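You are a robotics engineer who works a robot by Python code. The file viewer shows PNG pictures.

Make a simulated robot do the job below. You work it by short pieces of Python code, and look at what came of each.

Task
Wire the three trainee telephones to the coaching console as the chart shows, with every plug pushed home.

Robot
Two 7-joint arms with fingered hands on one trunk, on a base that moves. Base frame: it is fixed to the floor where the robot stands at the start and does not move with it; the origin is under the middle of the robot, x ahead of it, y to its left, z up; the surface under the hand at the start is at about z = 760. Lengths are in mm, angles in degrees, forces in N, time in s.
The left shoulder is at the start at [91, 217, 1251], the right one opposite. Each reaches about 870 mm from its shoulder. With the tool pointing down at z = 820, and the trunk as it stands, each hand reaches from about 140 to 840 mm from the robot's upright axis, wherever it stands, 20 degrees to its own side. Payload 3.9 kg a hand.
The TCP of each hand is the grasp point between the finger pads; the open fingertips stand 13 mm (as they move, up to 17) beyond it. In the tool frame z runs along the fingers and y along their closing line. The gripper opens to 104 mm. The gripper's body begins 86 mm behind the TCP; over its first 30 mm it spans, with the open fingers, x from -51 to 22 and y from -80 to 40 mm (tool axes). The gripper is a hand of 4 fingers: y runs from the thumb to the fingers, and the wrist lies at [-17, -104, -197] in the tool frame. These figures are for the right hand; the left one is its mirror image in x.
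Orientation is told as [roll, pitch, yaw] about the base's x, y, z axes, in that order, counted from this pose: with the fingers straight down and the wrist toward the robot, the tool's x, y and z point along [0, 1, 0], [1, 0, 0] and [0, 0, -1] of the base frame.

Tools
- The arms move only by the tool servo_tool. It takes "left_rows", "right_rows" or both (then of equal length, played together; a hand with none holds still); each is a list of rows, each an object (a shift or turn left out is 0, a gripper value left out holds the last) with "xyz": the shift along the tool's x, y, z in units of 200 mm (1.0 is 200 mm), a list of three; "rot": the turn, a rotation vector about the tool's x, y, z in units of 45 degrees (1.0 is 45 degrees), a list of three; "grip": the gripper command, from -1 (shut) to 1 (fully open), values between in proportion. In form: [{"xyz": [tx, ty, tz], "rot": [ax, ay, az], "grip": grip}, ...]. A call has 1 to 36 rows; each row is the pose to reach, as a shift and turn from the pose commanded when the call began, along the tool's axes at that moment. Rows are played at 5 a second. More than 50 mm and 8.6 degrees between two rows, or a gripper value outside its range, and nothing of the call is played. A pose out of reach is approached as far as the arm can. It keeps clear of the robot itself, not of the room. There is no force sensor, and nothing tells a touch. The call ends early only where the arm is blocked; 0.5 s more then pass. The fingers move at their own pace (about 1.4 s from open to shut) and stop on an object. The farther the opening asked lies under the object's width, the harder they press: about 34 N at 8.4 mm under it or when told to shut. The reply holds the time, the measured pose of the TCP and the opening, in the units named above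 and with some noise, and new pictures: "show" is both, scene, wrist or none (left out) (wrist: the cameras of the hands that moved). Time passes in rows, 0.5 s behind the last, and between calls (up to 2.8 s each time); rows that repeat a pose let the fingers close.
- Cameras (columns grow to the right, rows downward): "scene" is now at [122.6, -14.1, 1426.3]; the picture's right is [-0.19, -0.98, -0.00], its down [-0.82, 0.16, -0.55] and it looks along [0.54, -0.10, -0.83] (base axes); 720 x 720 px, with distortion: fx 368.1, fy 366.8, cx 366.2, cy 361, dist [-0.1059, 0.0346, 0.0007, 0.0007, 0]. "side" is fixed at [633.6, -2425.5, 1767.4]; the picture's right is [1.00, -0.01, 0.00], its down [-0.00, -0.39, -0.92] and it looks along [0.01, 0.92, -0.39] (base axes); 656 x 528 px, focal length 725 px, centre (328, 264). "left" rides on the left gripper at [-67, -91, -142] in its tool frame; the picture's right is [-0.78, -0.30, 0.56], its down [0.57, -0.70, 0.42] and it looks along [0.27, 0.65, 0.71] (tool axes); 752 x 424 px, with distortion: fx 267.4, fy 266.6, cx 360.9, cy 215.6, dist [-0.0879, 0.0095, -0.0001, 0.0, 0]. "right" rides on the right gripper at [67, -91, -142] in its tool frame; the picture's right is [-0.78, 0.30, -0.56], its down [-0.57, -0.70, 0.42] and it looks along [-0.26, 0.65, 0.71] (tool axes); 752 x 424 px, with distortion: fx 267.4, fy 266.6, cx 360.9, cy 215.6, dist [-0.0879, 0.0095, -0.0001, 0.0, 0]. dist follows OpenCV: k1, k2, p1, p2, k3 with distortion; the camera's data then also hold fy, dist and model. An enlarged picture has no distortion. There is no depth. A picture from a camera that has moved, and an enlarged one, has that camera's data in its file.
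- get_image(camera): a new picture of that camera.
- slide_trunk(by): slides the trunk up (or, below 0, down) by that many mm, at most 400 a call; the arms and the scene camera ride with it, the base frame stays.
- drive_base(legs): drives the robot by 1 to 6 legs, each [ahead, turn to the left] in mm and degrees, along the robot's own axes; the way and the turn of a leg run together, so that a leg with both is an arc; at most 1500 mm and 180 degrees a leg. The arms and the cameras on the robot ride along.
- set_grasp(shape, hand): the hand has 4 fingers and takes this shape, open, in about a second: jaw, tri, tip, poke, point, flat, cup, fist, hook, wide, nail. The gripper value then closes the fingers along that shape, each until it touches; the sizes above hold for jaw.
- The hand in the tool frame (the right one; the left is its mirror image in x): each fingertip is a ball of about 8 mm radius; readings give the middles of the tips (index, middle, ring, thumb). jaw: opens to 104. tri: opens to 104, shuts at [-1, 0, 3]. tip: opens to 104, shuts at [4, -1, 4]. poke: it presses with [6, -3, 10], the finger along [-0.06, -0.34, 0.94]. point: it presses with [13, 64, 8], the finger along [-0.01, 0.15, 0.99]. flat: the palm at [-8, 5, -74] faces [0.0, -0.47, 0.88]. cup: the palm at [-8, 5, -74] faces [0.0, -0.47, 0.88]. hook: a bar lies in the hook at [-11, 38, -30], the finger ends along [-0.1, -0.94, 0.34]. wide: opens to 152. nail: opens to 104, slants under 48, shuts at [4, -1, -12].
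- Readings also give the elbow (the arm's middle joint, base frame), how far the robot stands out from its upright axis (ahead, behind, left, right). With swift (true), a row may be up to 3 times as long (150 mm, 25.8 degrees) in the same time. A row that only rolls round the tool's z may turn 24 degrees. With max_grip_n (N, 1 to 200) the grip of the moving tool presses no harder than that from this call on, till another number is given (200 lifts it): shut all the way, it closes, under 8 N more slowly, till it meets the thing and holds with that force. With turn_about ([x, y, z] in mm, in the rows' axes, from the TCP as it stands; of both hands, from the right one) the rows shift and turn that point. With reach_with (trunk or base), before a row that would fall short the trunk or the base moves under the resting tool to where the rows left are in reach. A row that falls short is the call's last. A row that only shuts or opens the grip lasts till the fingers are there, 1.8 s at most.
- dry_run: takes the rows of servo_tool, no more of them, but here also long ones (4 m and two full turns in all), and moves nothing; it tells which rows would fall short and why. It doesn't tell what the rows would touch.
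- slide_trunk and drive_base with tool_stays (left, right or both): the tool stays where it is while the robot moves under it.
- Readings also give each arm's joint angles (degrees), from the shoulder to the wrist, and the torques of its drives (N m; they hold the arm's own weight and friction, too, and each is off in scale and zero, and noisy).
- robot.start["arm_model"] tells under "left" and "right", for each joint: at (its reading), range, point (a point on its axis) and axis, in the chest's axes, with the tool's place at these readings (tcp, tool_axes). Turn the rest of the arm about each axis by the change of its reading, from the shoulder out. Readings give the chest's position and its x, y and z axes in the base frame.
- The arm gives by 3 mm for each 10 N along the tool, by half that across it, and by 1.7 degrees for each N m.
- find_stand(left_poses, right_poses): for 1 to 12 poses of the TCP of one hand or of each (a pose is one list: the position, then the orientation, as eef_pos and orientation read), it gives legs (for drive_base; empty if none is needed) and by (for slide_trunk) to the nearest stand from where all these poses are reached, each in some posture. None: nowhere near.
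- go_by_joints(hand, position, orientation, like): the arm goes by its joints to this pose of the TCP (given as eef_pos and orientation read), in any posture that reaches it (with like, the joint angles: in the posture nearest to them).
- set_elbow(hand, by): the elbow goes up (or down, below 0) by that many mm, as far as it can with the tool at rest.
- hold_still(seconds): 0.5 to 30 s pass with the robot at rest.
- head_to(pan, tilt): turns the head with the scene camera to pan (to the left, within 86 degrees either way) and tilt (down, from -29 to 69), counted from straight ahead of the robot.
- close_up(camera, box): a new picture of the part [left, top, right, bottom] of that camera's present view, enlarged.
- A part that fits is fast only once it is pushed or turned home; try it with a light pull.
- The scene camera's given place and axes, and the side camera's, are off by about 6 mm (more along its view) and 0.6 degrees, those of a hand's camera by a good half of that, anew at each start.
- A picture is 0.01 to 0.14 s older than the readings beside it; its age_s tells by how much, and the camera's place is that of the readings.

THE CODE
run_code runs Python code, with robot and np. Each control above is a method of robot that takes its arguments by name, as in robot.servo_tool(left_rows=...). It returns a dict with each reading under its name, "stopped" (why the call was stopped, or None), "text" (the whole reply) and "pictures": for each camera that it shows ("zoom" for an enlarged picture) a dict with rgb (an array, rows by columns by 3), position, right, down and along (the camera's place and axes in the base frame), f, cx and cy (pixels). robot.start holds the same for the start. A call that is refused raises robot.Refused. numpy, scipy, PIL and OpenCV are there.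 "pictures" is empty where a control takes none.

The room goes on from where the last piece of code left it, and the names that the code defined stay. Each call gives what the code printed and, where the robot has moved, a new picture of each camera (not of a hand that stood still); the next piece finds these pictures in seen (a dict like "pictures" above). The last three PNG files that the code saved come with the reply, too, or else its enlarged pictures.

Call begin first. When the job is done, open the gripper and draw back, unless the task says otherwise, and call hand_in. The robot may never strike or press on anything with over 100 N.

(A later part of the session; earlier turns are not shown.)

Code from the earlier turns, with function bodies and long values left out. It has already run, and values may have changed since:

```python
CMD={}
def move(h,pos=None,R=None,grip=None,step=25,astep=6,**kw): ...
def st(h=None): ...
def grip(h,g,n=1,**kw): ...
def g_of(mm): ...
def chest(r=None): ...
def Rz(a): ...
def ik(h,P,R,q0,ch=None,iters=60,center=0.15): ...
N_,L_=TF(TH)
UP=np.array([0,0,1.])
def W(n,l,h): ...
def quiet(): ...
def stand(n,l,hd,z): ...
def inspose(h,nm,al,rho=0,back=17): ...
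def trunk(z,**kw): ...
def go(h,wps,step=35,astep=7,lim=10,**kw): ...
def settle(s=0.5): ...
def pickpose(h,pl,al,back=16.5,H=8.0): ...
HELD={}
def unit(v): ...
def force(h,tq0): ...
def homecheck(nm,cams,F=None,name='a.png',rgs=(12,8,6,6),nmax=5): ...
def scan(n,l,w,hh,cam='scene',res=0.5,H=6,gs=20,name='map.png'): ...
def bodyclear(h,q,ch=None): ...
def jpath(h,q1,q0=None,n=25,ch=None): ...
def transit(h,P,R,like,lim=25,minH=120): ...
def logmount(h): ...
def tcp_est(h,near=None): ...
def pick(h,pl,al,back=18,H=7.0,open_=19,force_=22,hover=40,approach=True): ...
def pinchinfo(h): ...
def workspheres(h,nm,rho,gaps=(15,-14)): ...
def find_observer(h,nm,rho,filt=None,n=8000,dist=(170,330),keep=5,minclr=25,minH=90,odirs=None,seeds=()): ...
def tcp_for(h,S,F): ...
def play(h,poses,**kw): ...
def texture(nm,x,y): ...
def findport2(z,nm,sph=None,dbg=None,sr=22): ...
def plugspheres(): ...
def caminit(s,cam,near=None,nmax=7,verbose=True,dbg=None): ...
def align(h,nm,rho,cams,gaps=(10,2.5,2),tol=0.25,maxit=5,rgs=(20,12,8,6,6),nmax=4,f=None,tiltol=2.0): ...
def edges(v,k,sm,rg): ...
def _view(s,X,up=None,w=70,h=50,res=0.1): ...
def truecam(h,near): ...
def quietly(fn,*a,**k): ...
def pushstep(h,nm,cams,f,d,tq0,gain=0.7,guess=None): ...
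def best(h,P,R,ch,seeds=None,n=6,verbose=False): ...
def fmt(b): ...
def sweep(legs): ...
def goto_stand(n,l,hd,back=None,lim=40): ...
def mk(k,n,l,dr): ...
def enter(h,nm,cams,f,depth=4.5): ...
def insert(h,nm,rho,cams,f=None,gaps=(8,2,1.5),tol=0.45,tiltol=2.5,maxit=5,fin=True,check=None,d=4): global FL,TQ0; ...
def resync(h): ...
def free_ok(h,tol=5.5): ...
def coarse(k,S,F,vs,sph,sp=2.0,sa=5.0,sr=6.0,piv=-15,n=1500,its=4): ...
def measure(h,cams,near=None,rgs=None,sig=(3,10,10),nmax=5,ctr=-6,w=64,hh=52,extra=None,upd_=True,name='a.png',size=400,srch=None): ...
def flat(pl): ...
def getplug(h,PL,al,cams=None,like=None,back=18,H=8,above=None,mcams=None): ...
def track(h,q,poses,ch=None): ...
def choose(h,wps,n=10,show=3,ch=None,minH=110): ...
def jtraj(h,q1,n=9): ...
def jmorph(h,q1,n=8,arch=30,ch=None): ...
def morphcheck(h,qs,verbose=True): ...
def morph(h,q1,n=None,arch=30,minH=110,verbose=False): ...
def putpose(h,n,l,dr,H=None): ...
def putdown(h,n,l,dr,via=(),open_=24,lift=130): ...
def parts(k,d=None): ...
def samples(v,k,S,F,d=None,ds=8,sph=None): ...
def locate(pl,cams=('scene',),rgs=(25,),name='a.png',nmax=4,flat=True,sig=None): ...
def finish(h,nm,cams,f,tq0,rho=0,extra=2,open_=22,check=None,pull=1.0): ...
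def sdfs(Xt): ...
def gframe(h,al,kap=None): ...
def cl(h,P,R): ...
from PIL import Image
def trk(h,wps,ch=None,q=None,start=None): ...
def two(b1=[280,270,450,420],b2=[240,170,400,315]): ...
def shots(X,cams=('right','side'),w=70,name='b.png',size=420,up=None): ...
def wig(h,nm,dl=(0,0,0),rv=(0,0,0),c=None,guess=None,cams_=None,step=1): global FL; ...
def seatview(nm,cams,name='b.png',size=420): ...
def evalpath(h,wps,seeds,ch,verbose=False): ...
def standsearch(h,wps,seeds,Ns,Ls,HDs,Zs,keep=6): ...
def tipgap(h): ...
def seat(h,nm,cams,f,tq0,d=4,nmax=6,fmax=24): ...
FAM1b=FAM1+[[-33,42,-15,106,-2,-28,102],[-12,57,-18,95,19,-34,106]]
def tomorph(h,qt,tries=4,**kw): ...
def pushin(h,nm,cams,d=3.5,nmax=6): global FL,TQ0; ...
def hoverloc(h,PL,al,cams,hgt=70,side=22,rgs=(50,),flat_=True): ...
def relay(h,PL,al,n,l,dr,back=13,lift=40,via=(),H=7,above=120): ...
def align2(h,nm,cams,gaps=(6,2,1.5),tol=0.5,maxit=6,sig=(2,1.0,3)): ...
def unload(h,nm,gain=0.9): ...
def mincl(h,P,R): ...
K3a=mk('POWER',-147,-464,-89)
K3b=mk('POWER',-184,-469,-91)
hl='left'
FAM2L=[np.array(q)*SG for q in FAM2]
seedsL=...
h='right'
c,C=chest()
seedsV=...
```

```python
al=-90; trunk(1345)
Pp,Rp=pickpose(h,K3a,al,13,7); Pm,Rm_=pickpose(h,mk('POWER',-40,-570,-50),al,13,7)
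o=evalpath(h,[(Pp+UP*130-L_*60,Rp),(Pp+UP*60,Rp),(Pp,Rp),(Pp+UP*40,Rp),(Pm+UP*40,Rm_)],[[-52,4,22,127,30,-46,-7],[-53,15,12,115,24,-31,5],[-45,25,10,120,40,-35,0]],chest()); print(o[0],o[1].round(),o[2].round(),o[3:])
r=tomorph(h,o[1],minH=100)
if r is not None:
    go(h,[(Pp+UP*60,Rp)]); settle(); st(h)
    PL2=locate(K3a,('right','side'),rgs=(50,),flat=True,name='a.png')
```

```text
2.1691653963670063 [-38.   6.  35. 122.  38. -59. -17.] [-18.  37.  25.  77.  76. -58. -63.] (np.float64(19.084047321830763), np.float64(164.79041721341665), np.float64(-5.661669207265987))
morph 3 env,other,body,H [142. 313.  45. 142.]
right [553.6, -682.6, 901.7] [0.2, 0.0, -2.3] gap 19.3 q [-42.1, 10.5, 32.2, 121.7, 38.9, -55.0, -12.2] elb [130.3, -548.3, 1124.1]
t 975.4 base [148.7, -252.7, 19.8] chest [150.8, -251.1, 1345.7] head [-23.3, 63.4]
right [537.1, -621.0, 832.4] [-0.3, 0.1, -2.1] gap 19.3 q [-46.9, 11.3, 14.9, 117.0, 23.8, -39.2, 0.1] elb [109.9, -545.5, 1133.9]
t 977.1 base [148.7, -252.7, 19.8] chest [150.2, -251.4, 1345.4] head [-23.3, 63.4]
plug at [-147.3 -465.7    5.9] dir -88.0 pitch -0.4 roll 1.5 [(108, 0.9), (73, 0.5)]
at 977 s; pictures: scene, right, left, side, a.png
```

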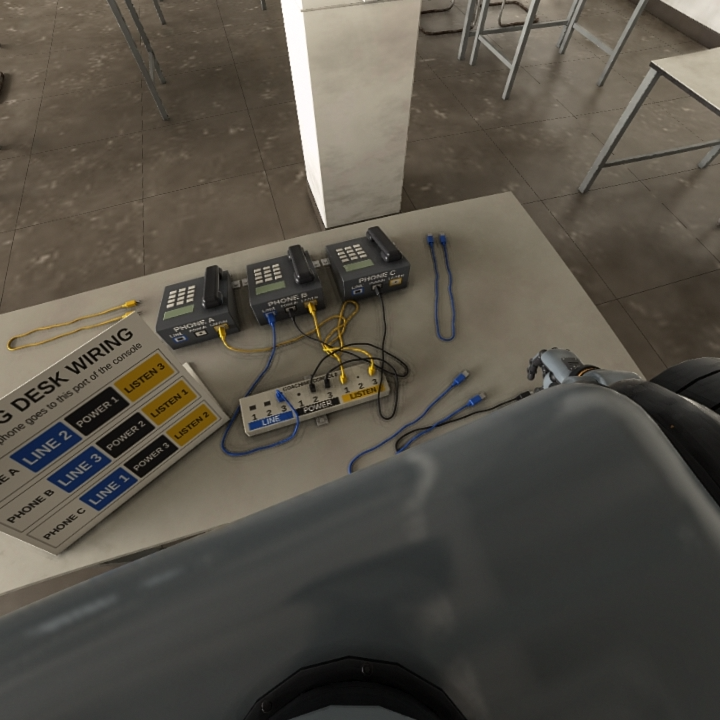

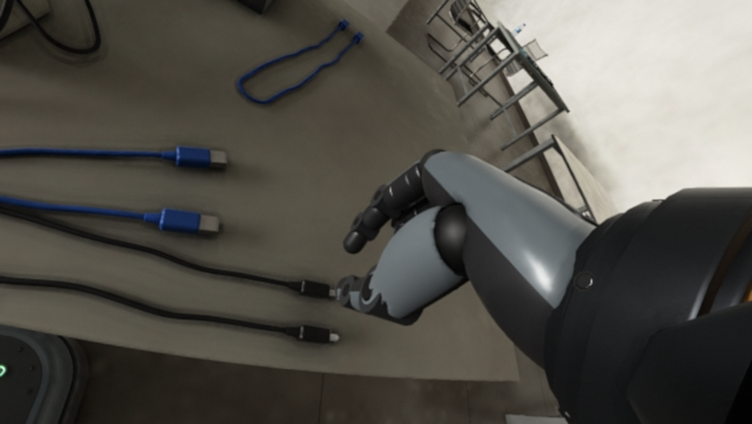

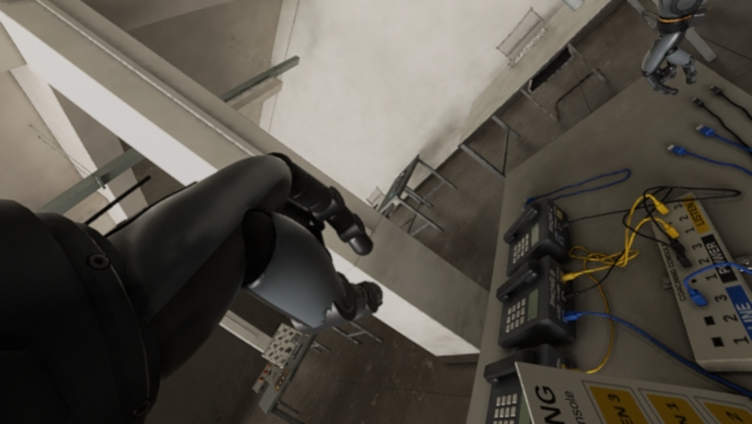

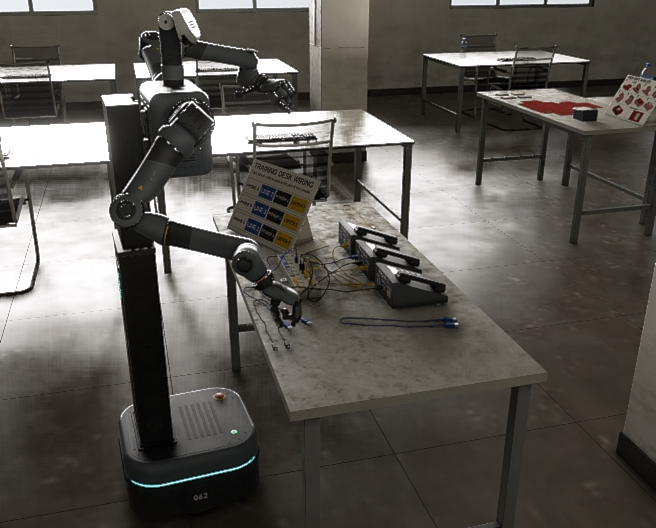

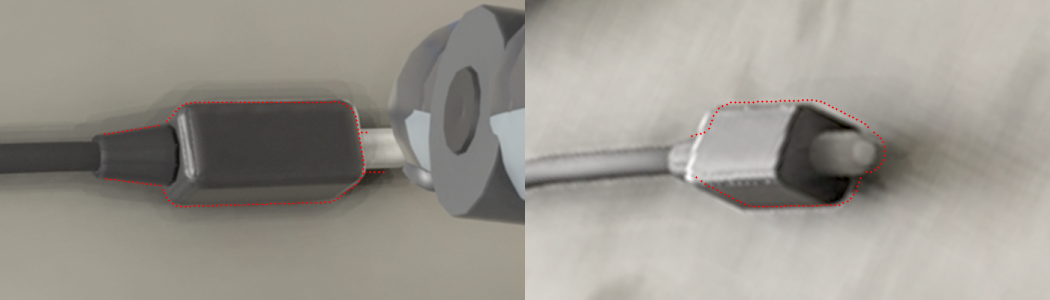

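```python
if pick(h,PL2,al,back=13,H=7,force_=18) and tipgap(h)>3:
    p,R=CMD[h]
    r=go(h,[(p-L_*60+N_*20,Rz(15)@R),(Pm+UP*30,Rm_)],step=15,astep=5,lim=5); settle(); print(tipgap(h))
    trunk(1220,tool_stays='right'); st(h); print(tipgap(h))
    Pd,Rd=pickpose(h,mk('POWER',125,-515,-10),al,13,9.5); trk(h,[(Pd+UP*30,Rd),(Pd,Rd)])
z=robot.close_up(camera='side',box=[225,270,400,400])['pictures']['zoom']['rgb']; Image.fromarray(z).save('a.png')
```

```text
tcp error [0.3 0.9 1.1]
at table: off [-0.6 -0.6  0.9] [[8.1, 15.3, 3.6], [-0.2, -15.2, 2.9]]
closed: off [-0.7 -0.3  0.8] [[7.4, 8.4, 3.8], [-4.2, -10.6, 1.7]] 6.2
lifted [[7.4, 8.4, 3.8], [-0.7, -12.4, 2.8]] 5.9
6.343902971504331
right [660.4, -704.0, 802.6] [-0.1, -0.1, 37.0] gap 5.8 q [-38.7, 60.5, 22.0, 96.0, 95.2, -47.2, -48.1] elb [265.9, -714.7, 1118.1]
t 992.1 base [148.7, -252.7, 19.8] chest [149.6, -251.0, 1220.9] head [-23.3, 63.4]
6.122160834782843
[ 116. -513.   43.] q [ 19.  60.  -7.  54.  97. -78. -85.] m 34 clr 185 body 256 other 314
[ 116. -513.   13.] q [ 22.  56.  -9.  46.  96. -77. -90.] m 31 clr 155 body 247 other 314
at 992 s; pictures: scene, right, left, side, a.png
```

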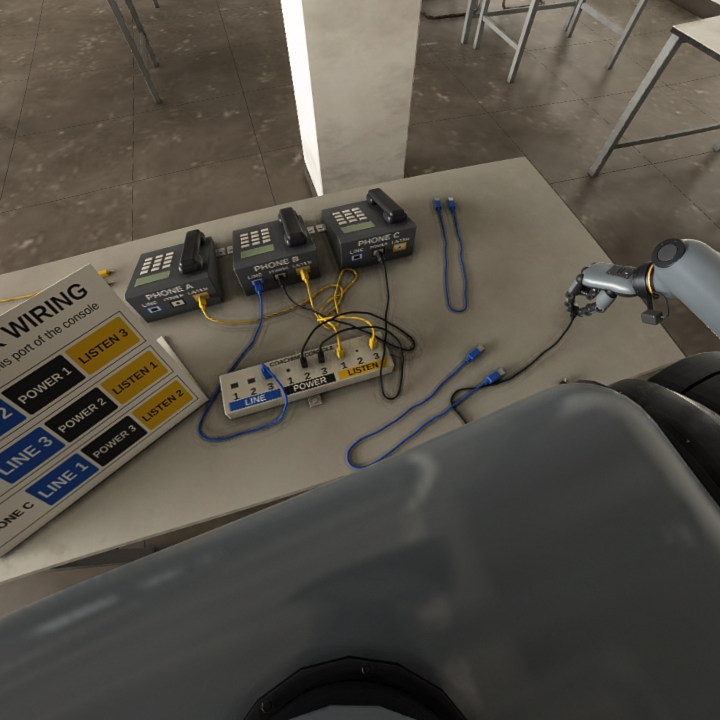

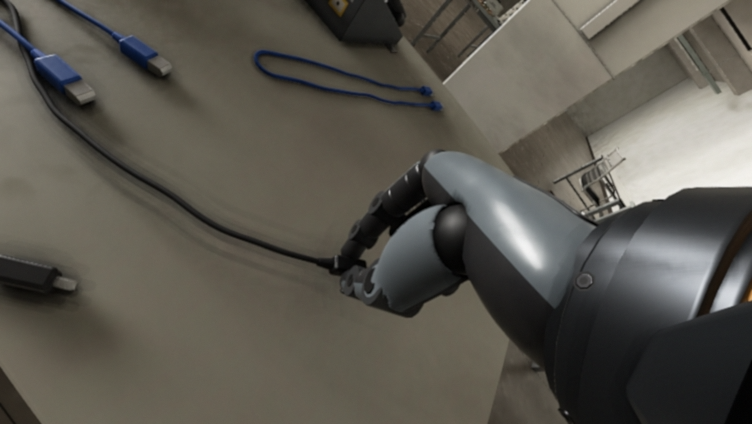

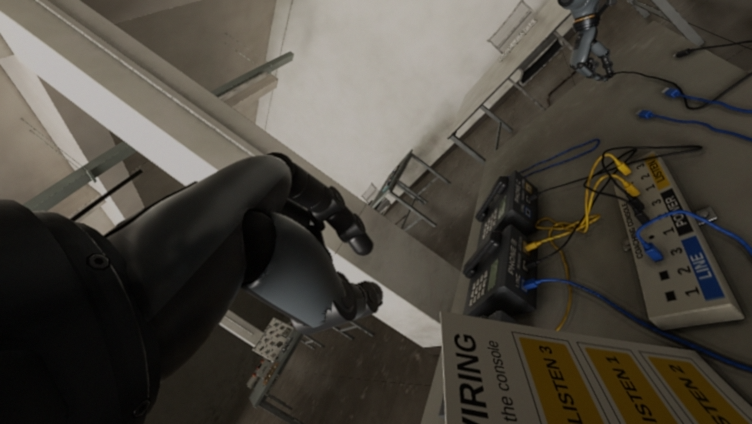

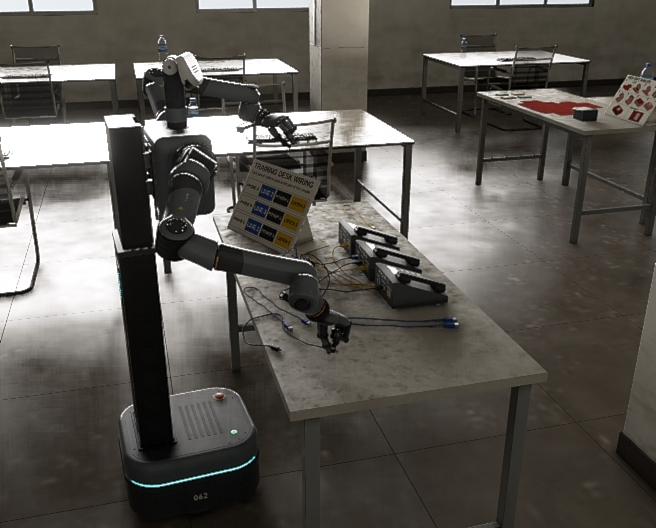

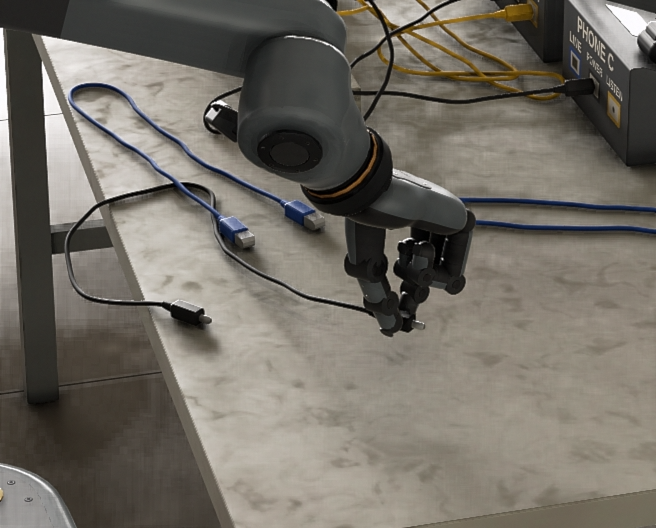

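```python
P1,R1_=pickpose(h,mk('POWER',25,-635,-50),al,13,30); trk(h,[(P1,R1_)])
r=go(h,[(P1,R1_)],step=10,astep=5,lim=5); settle(); print(tipgap(h))
z=robot.close_up(camera='side',box=[225,270,400,400])['pictures']['zoom']['rgb']; Image.fromarray(z).save('a.png')
```

```text
[  19. -628.   34.] q [-13.  64.  12.  68.  99. -56. -59.] m 33 clr 177 body 267 other 315
6.122160834782843
at 995 s; pictures: scene, right, side, a.png
```

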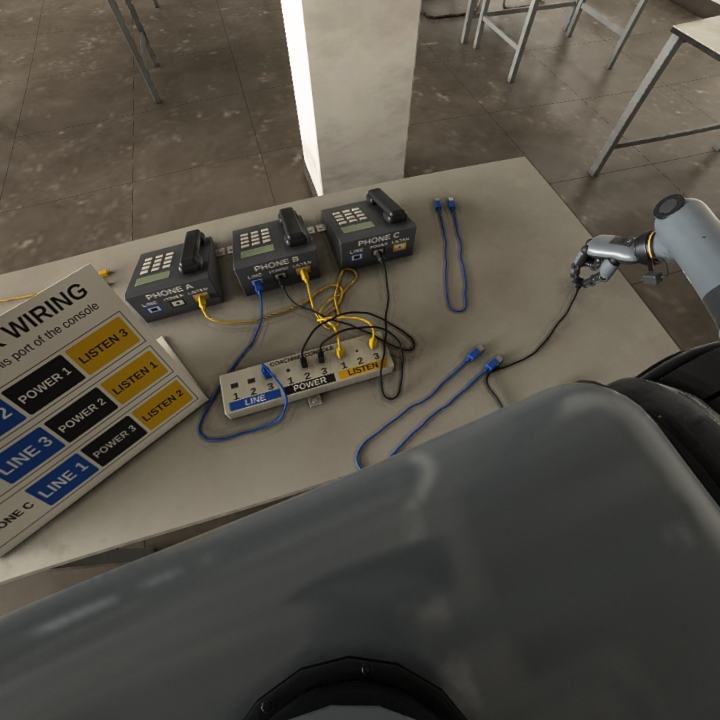

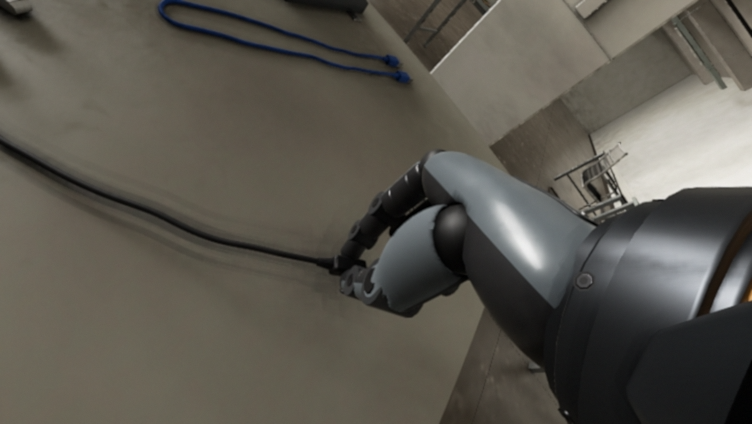

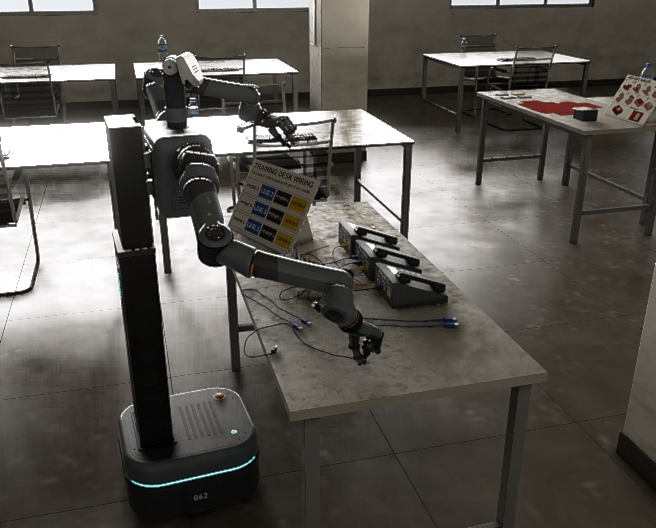

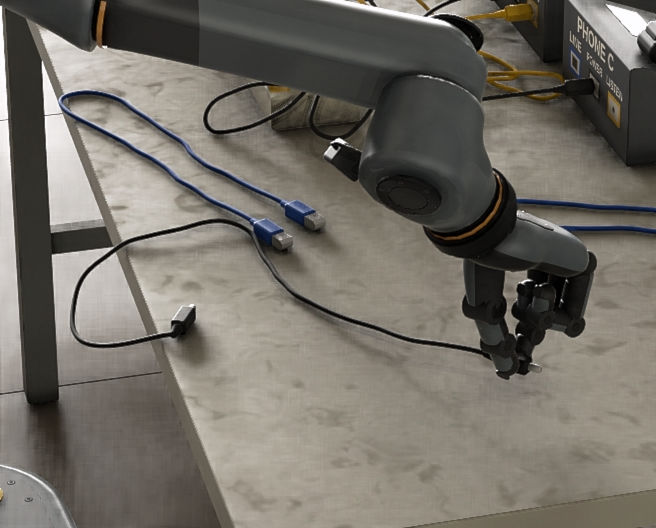

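```python
P1,R1_=pickpose(h,mk('POWER',130,-580,-25),al,13,30); trk(h,[(P1,R1_)])
r=go(h,[(P1,R1_)],step=10,astep=5,lim=5); settle(); print(tipgap(h)); st(h)
z=robot.close_up(camera='side',box=[225,270,400,400])['pictures']['zoom']['rgb']; Image.fromarray(z).save('a.png')
```

```text
[ 122. -576.   34.] q [ 31.  57.  -6.  29.  92. -76. -89.] m 14 clr 175 body 251 other 313
6.257807618900834
right [828.9, -671.1, 791.7] [0.2, 0.2, 61.7] gap 5.7 q [30.6, 57.0, -5.9, 29.6, 92.0, -75.4, -88.0] elb [508.3, -602.5, 1106.5]
t 999.3 base [148.7, -252.7, 19.8] chest [149.2, -252.2, 1218.4] head [-23.3, 63.4]
at 999 s; pictures: scene, right, side, a.png
```

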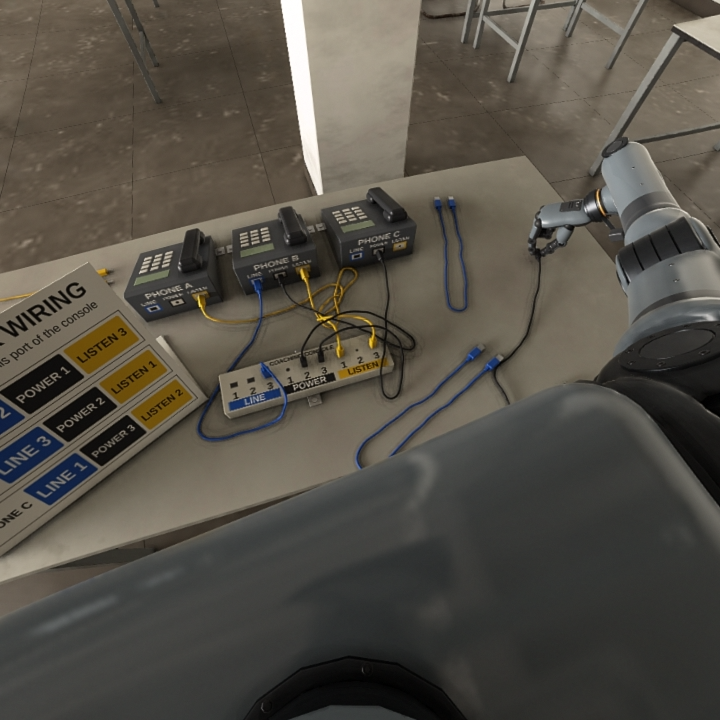

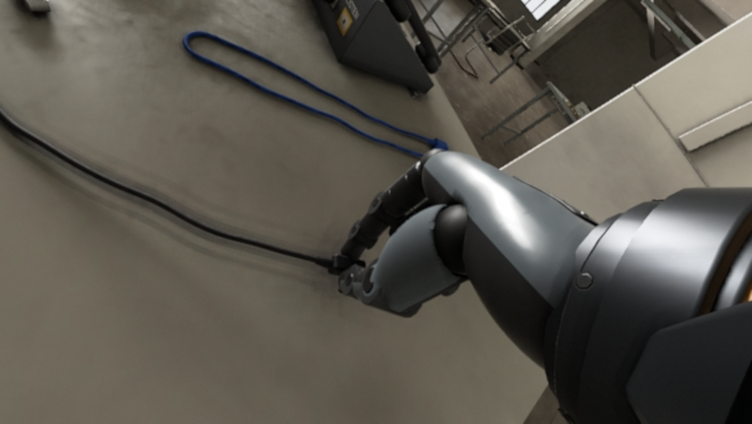

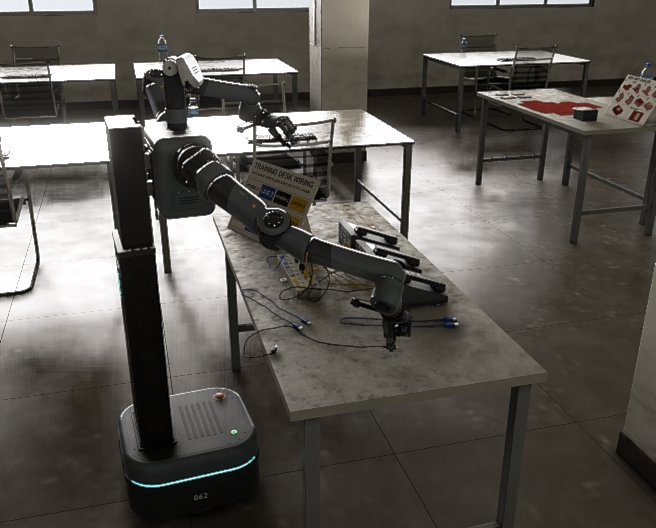

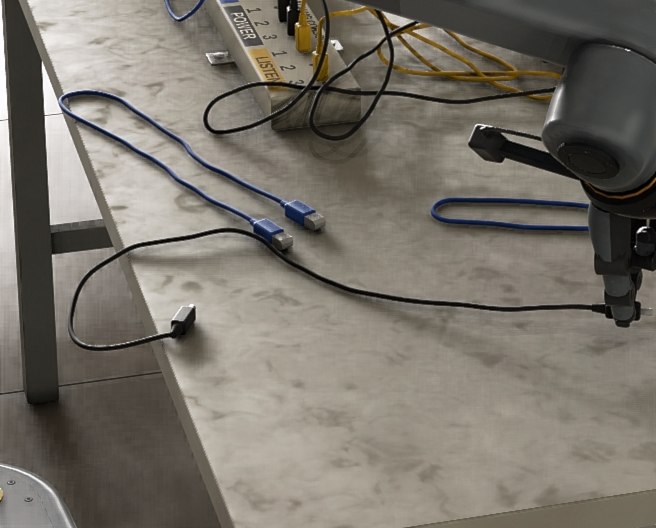

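```python
Pd,Rd=pickpose(h,mk('POWER',160,-510,-20),al,13,9); trk(h,[(Pd+UP*20,Rd),(Pd,Rd)])
r=go(h,[(Pd+UP*20,Rd),(Pd+UP*10,Rd)],step=10,astep=5,lim=5)
move(h,Pd,Rd,step=3); settle(); grip(h,g_of(24),3); HELD[h]=None
move(h,Pd+UP*30,Rd,step=8); go(h,[(Pd+UP*110-N_*40,Rd)]); settle(); trunk(1345); st(h)
im=scan(-130,-470,300,300,cam='right',res=0.4,gs=20,name='b.png')
z=robot.close_up(camera='side',box=[235,310,325,380])['pictures']['zoom']['rgb']; Image.fromarray(z).save('a.png')
```

```text
[ 152. -507.   32.] q [ 23.  56.  -7.  50.  92. -73. -77.] m 26 clr 174 body 246 other 314
[ 152. -507.   12.] q [ 26.  53.  -8.  44.  91. -72. -81.] m 29 clr 154 body 240 other 314
right [802.3, -606.6, 1005.6] [0.3, 0.4, 66.9] gap 25.5 q [6.0, 66.0, 3.4, 75.3, 97.1, -75.1, -63.8] elb [426.5, -669.2, 1231.1]
t 1010.2 base [148.7, -252.7, 19.8] chest [150.3, -251.2, 1344.6] head [-23.3, 63.4]
at 1010 s; pictures: scene, right, left, side, b.png, a.png
```

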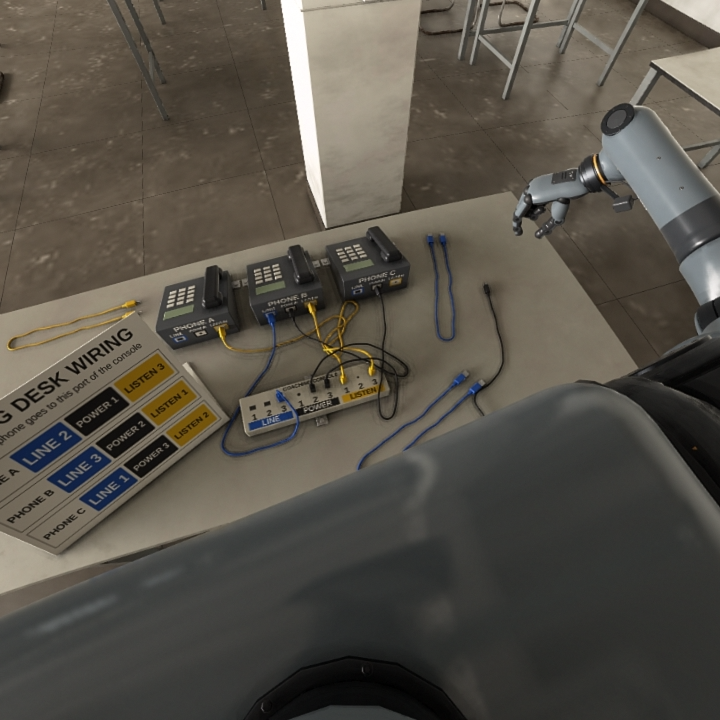

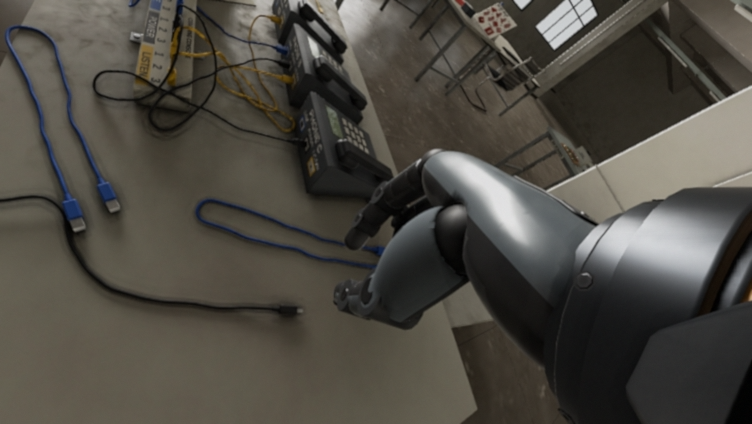

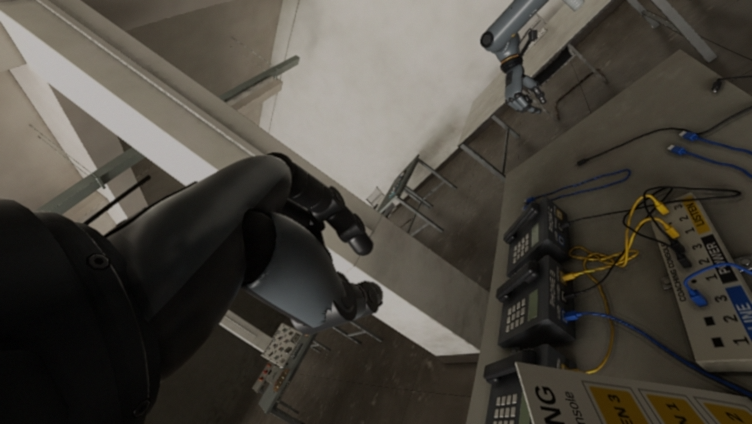

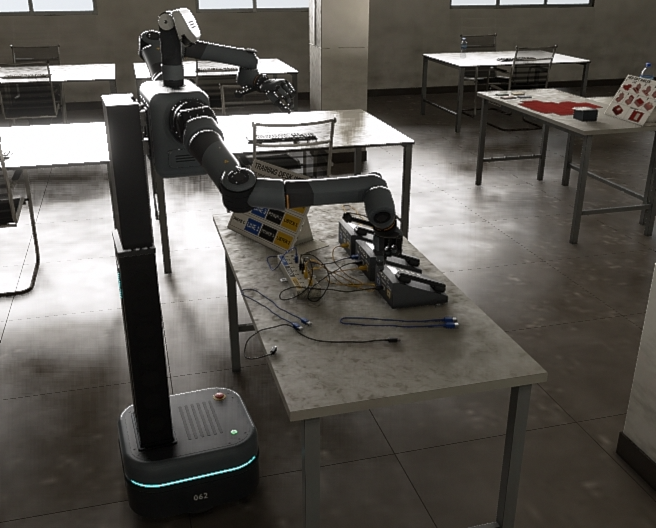

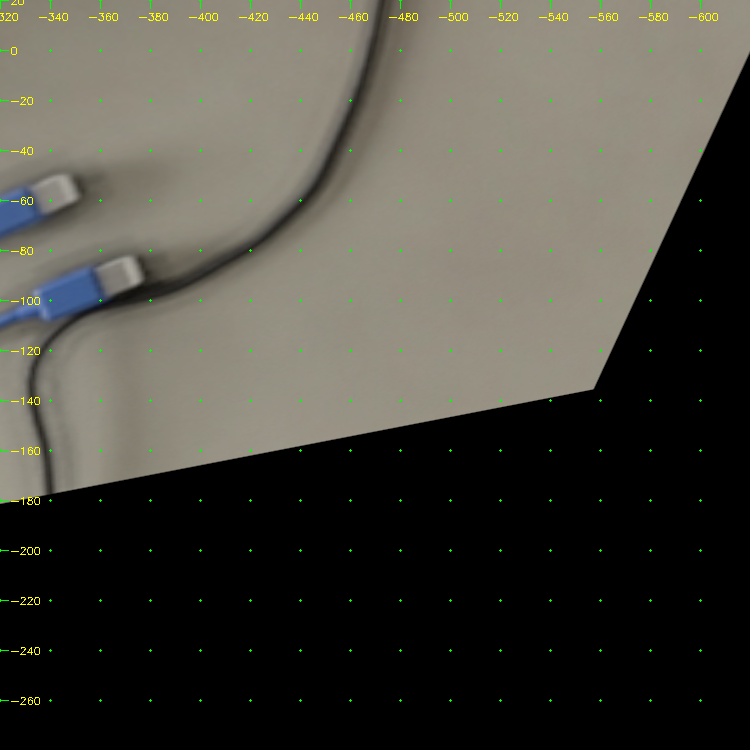

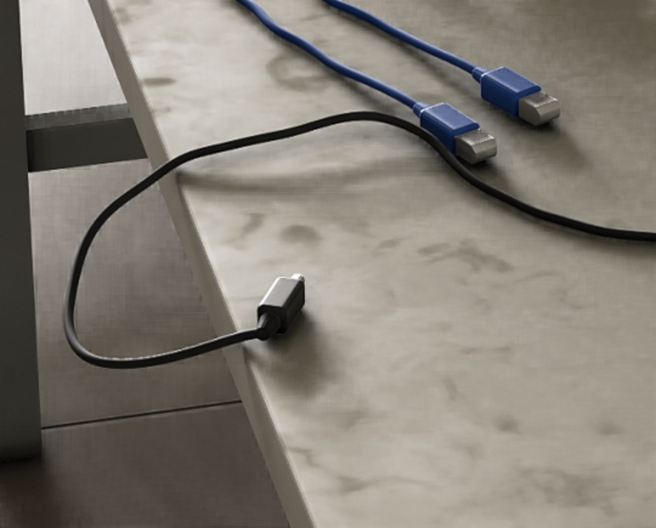

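```python
im=scan(-180,-490,200,140,cam='side',res=0.3,gs=20,name='b.png')
im=scan(-180,-490,200,140,cam='left',res=0.3,gs=20,name='c.png')
```

```text
at 1010 s; pictures: b.png, c.png
```

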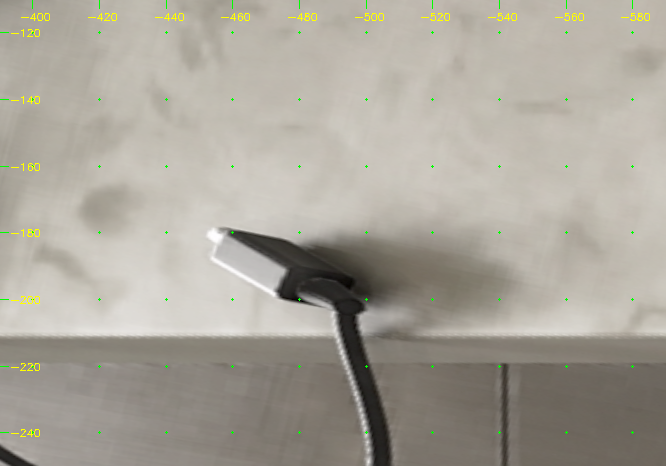

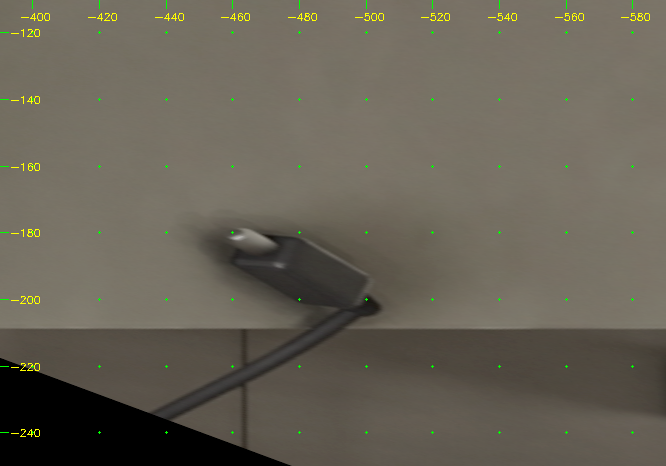

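```python
nm='POWER1'; PL=mk('POWER',-185,-467,62); al=55
Pp,Rp=pickpose(h,PL,al,19,7); Pi,Ri=inspose(h,nm,al,5); Rm=pickpose(h,mk('POWER',0,0,70),50,18,7)[1]
w1=[(Pp+UP*150,Rp),(Pp,Rp),(Pp+UP*120,Rp),(W(50,-400,240),Rm),(W(150,-200,260),Rm),(W(140,20,240),Rz(-25)@Ri),(Pi+UP*100+N_*30,Ri),(Pi-UP*10,Ri)]
o=evalpath(h,w1,FAM1b+[[-50,50,0,110,0,-20,100],[-60,30,0,120,0,-40,80]],chest()); print(o[0],o[1].round(),o[2].round(),o[3:])
trk(h,w1[1:],q=o[1],start=w1[0]); quiet()
```

```text
Traceback (most recent call last):
  File "code180", line 5, in <module>
    o=evalpath(h,w1,FAM1b+[[-50,50,0,110,0,-20,100],[-60,30,0,120,0,-40,80]],chest()); print(o[0],o[1].round(),o[2].round(),o[3:])
                                                                                                  ^^^^^^^^^^
AttributeError: 'NoneType' object has no attribute 'round'
at 1010 s; pictures: none, as the robot has not moved
```

```python
c,C=chest()
for hd in (4.8,-10,-25):
  for z in (1345,1420):
    ch=stand(-425,2,hd,z); print(hd,z)
    b=best(h,Pp,Rp,ch,n=14,verbose=True)
quiet()
```

```text
4.8 1345
  m 49 clr 172 table body 298 [ -4.  85. -86.  95. 105.  42.  42.] [-321. -499.  529.]
  m 33 clr 172 table body 287 [-33.  79. -46.  95.  95.  28.  38.] [-394. -494.  524.]
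  m 25 clr 172 table body 276 [ -39.   72.  -29.   75. -139.  -23.  -92.] [-418. -485.  509.]
  m 25 clr 171 table body 67 [-41.  11.  32.  94.  72. -43.  -7.] [-514. -283.  359.]
  m 16 clr 172 table body 233 [-50.  57. -16.  92.  59.  10.  52.] [-489. -447.  485.]
  m 16 clr 171 table body 26 [ 11.  -7. 100.  90.  32. -84. -39.] [-287. -202.  298.]
  m 15 clr 173 table body 213 [-51.  51. -13.  88.  32.  10.  73.] [-504. -429.  469.]
  m 15 clr 171 table body 190 [-51.  44.   5.  93. 104. -14.  -5.] [-520. -408.  454.]
4.8 1420
  m 48 clr 172 table body 264 [-18.  66. -64.  75.  88.  32.  47.] [-373. -470.  524.]
  m 49 clr 172 table body 265 [  -8.   66.  -76.   51. -113.  -38.  -98.] [-340. -467.  515.]
  m 34 clr 172 table body 231 [-32.  55. -36.  72.  59.  21.  57.] [-437. -441.  504.]
  m 32 clr 173 table body 128 [-34.  25.   9.  53. -44.  30. 117.] [-473. -341.  433.]
  m 30 clr 173 table body 203 [-36.  46. -25.  68.  32.  18.  74.] [-461. -416.  485.]
  m 29 clr 171 table body 63 [-24.   6.  47.  74.  69. -49. -26.] [-440. -267.  391.]
  m 23 clr 171 table body 55 [  8.  -0. 100.  69.  34. -73. -48.] [-295. -238.  372.]
-10 1345
  m 47 clr 171 table body 293 [ -7.  80. -60.  97. 107.  17.  23.] [-451. -505.  510.]
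  m 33 clr 173 table body 240 [-33.  57. -25.  85.   3.   7. 100.] [-546. -434.  438.]
  m 32 clr 171 table body 70 [-27.   9.  27.  94.  57. -51.  -4.] [-517. -262.  321.]
  m 15 clr 171 table body 45 [ 34.  -8. 110.  87.  10. -85. -53.] [-237. -233.  336.]
-10 1420
  m 47 clr 173 table body 225 [-19.  51. -38.  70.  30.  12.  75.] [-498. -427.  471.]
  m 44 clr 173 table body 200 [-22.  44. -28.  62.  -7.  16. 102.] [-507. -400.  451.]
  m 51 clr 172 table body 258 [  17.   64.  -96.   54. -112.  -33. -100.] [-372. -482.  516.]
  m 28 clr 171 table body 68 [-15.   5.  36.  74.  58. -50. -22.] [-457. -263.  377.]
  m 17 clr 171 table body 30 [  8.  -6.  77.  71.  34. -67. -41.] [-345. -236.  372.]
-25 1345
  m 55 clr 173 table body 255 [ -7.  61. -48.  80. -11.   6. 117.] [-566. -445.  423.]
  m 35 clr 171 table body 86 [-15.  12.  13.  90.  49. -52.  -0.] [-533. -266.  306.]
  m 9 clr 171 table body 69 [ 45. -14. 108.  82.  -2. -79. -57.] [-252. -251.  371.]
  m 8 clr 171 table body -6 [  8. -15.  55.  88.  26. -73. -28.] [-382. -204.  304.]
-25 1420
  m 65 clr 171 table body 221 [ -1.  50. -42.  73.  95.  -9.   6.] [-526. -426.  457.]
  m 71 clr 172 table body 236 [  9.  56. -66.  73.  74.   6.  41.] [-503. -454.  479.]
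  m 37 clr 171 table body 96 [ -8.  14.  11.  71.  58. -43. -12.] [-502. -291.  379.]
  m 19 clr 171 table body 32 [  4.  -4.  44.  68.  38. -58. -29.] [-418. -246.  371.]
  m 16 clr 171 table body 55 [ 36.  -7. 103.  62.   5. -68. -58.] [-293. -280.  419.]
at 1010 s; pictures: n.png
```

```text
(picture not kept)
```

```python
for z in (1345,1390):
  ch=(c+UP*(z-c[2]),C)
  for q0 in ([-51,51,-13,88,32,10,73],[-34,25,9,53,-44,30,117],[-36,46,-25,68,32,18,74],[-50,57,-16,92,59,10,52],[-41,11,32,94,72,-43,-7],[-45,40,-5,80,-10,15,100]):
    q,err,_,_=ik(h,Pp,Rp,np.array(q0,float),ch)
    if err>3: print('no'); continue
    o=evalpath(h,w1[1:],[q],ch); print(z,'sc %.0f'%o[0],o[1].round(),o[2].round(),np.round(o[3:]))
quiet()
```

```text
1345 sc -159 [-50.  53. -14.  89.  38.  10.  69.] [ 28.  38. -95.  80. -83. -43.  85.] [-159.   61.  127.]
1345 sc -97 [-50.  43.  -6.  80.  -8.  15. 106.] [  37.   36. -107.   80.  -74.  -51.   87.] [-97.  63. 127.]
1345 sc -158 [-50.  53. -14.  89.  37.  10.  69.] [ 28.  38. -95.  80. -83. -43.  85.] [-158.   61.  127.]
1345 sc -646 [-45.  69. -27.  94.  84.  18.  39.] [ 27.  38. -95.  80. -83. -43.  85.] [-646.   61.  127.]
1345 sc -3 [-33.   2.  44.  93.  65. -54. -12.] [-27.  -7. -21.  79. -69.  24. -11.] [ 16.  58. -16.]
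1345 sc -124 [-50.  47. -10.  84.  11.  12.  91.] [  33.   37. -102.   80.  -78.  -48.   86.] [-124.   62.  127.]
1390 sc 1 [-41.  53. -24.  79.  46.  15.  63.] [ 23.  32. -89.  67. -96. -40.  94.] [  1.  69. 136.]
1390 sc 4 [-42.  37.  -6.  67. -16.  21. 107.] [  36.   29. -112.   67.  -76.  -53.   95.] [  4.  70. 145.]
1390 sc 1 [-41.  52. -23.  78.  44.  15.  65.] [ 23.  32. -90.  67. -95. -41.  94.] [  1.  69. 137.]
1390 sc -243 [-30.  68. -46.  83.  84.  26.  44.] [  43.   28. -113.   88.  123.   59. -107.] [-243.   87.  128.]
1390 sc -4 [-29.   5.  43.  82.  69. -49. -19.] [-23. -12. -15.  67. -64.  29. -22.] [ 11.  68. -18.]
1390 sc 2 [-42.  44. -15.  72.  11.  16.  89.] [  29.   31. -100.   67.  -86.  -46.   94.] [  2.  69. 142.]
at 1010 s; pictures: n.png
```

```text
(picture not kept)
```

```python
ch=(c+UP*(1390-c[2]),C); q,err,_,_=ik(h,Pp,Rp,np.array([-42,44,-15,72,11,16,89.]),ch)
w1=[(Pp,Rp),(Pp+UP*30,Rp),(W(-100,-480,90),Rp),(W(30,-430,200),Rp),(W(150,-200,260),Rm),(W(140,20,240),Rz(-25)@Ri),(Pi+UP*100+N_*30,Ri),(Pi-UP*10,Ri)]
trk(h,w1[1:],q=q,start=w1[0],ch=ch)
trk(h,[(Pp+UP*60,Rp),(Pp+UP*100,Rp),(Pp+UP*140+N_*60,Rp)],q=q,start=w1[0],ch=ch); quiet()
```

```text
[-196. -489.   38.] q [-48.  48. -13.  82.  17.  13.  85.] m 18 clr 198 body 202 other 316
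[-100. -480.   90.] q [-44.  55. -11.  93.  19.   0.  92.] m 19 clr 194 body 209 other 316
[  30. -430.  200.] q [-37.  69.  -7. 109.  25. -20. 101.] m 22 clr 215 body 238 other 316
[ 150. -200.  260.] q [ -0.  55. -29. 115.  20. -47. 104.] m 27 clr 293 body 202 other 316
[140.  20. 240.] q [ 33.  38. -80.  96. -41. -56.  50.] m 29 clr 176 body 147 other 315
[ 29.  32. 155.] q [ 29.  45. -90.  93. -75. -38.  75.] m 47 clr 132 body 149 other 316
[-1. 32. 45.] q [ 26.  31. -96.  67. -90. -44.  94.] m 51 clr 69 body 141 other 316
[-196. -489.   68.] q [-53.  50.  -9.  89.  17.  11.  87.] m 13 clr 198 body 202 other 315
[-196. -489.  108.] q [-60.  53.  -4.  97.  17.   8.  89.] m 6 clr 239 body 208 other 315
[-136. -489.  148.] q [-60.  59.  -1. 103.  19.   1.  94.] m 6 clr 257 body 218 other 315
at 1010 s; pictures: n.png
```

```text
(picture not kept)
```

```python
trunk(1390)
q1=trk(h,[(Pp+UP*30,Rp),(W(-90,-485,150),Rp)],q=q,start=(Pp,Rp))
r=tomorph(h,q1,minH=100)
if r is not None:
    PL2=hoverloc(h,PL,al,('right','side','left'),hgt=60,side=18,rgs=(60,),flat_=False); st(h)
```

```text
[-196. -489.   38.] q [-47.  48. -13.  82.  17.  13.  85.] m 19 clr 198 body 202 other 313
[ -90. -485.  150.] q [-53.  62.  -3. 103.  20.  -3.  96.] m 13 clr 203 body 209 other 313
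morph 7 env,other,body,H [146. 313. 249. 146.]
right [600.6, -638.2, 911.5] [33.6, 10.1, -28.1] gap 25.5 q [-52.8, 61.7, -2.8, 103.1, 24.1, -3.8, 91.9] elb [214.2, -714.9, 1316.4]
t 1019.0 base [148.7, -252.7, 19.8] chest [149.0, -251.9, 1391.4] head [-23.3, 63.4]
plug at [-185.2 -463.5    6. ] dir 59.6 pitch 0.0 roll 1.3 [(112, 0.5), (87, 0.4), (89, 0.6)]
right [476.5, -673.5, 828.9] [33.8, 10.2, -28.0] gap 25.5 q [-55.2, 49.6, -9.7, 89.3, 21.4, 12.3, 81.7] elb [163.6, -685.8, 1290.1]
t 1020.9 base [148.7, -252.7, 19.8] chest [148.9, -252.7, 1392.6] head [-23.3, 63.4]
at 1021 s; pictures: scene, right, left, side, a.png
```

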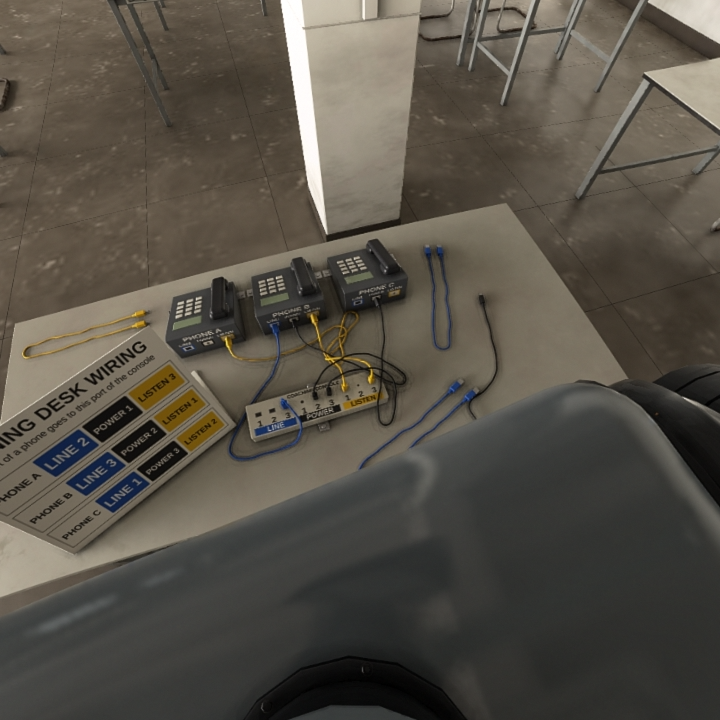

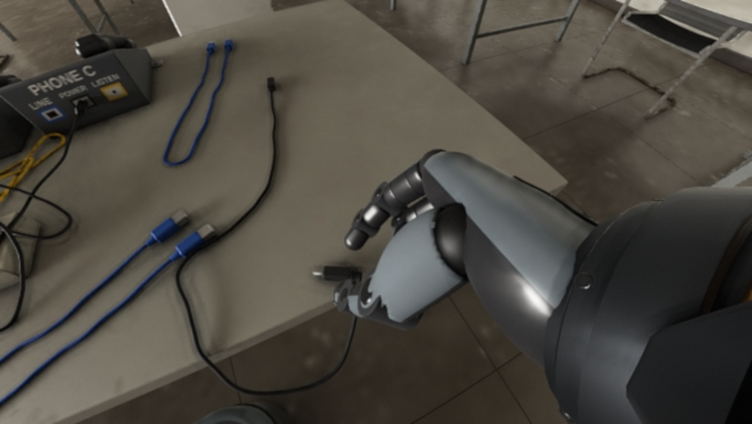

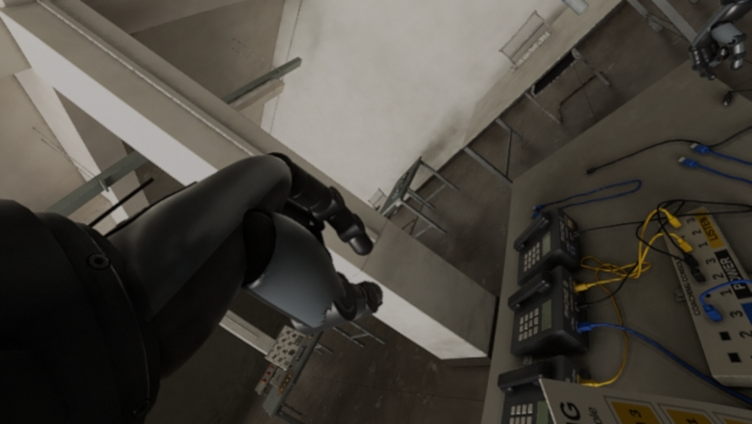

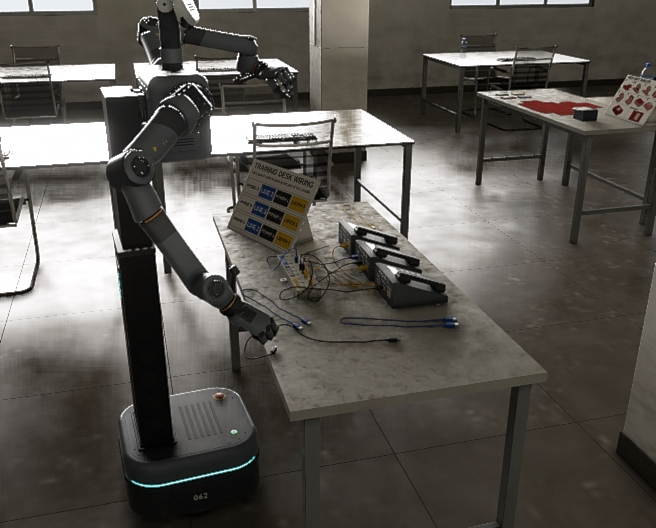

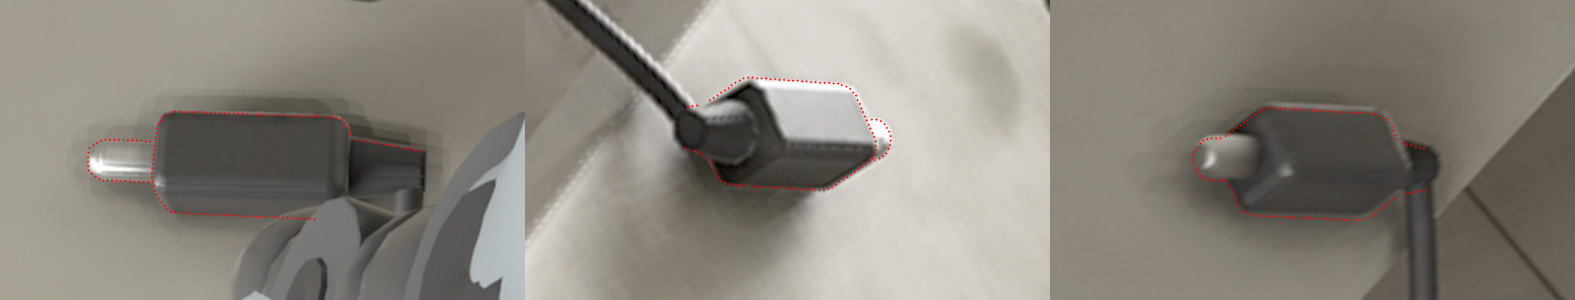

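```python
if pick(h,flat(PL2),al,back=18,H=7):
    f=measure(h,('right','left'),rgs=(30,),nmax=3,name='a.png',size=330); pinchinfo(h); print(tipgap(h))
```

```text
tcp error [0.6 0.7 1.7]
at table: off [-1.6 -0.5  2.7] [[8.2, 14.6, 3.6], [0.5, -19.8, 2.3]]
closed: off [-1.5 -0.2  2.4] [[7.5, 8.7, 3.4], [-0.9, -11.0, 1.6]] 5.4
lifted [[7.7, 9.9, 4.9], [0.2, -12.1, 3.3]] 5.8
right located on ['CLISTEN'] [-0.3  0.3 -0.1] maxres 0.01
left located on ['LISTEN2', 'CLISTEN', 'CLINE'] [1.  0.1 1.5] maxres 0.17
shift in plug axes [-0.85 -2.74 -1.83] turn [ 0.8  3.4 -0.2] [(82, 0.4), (58, 0.2)]
pinch in plug frame [-17.2   3.8   0.8] alpha 54.8 u [0.35 0.94 0.04]
7.2982831985534915
at 1031 s; pictures: scene, right, side, a.png
```

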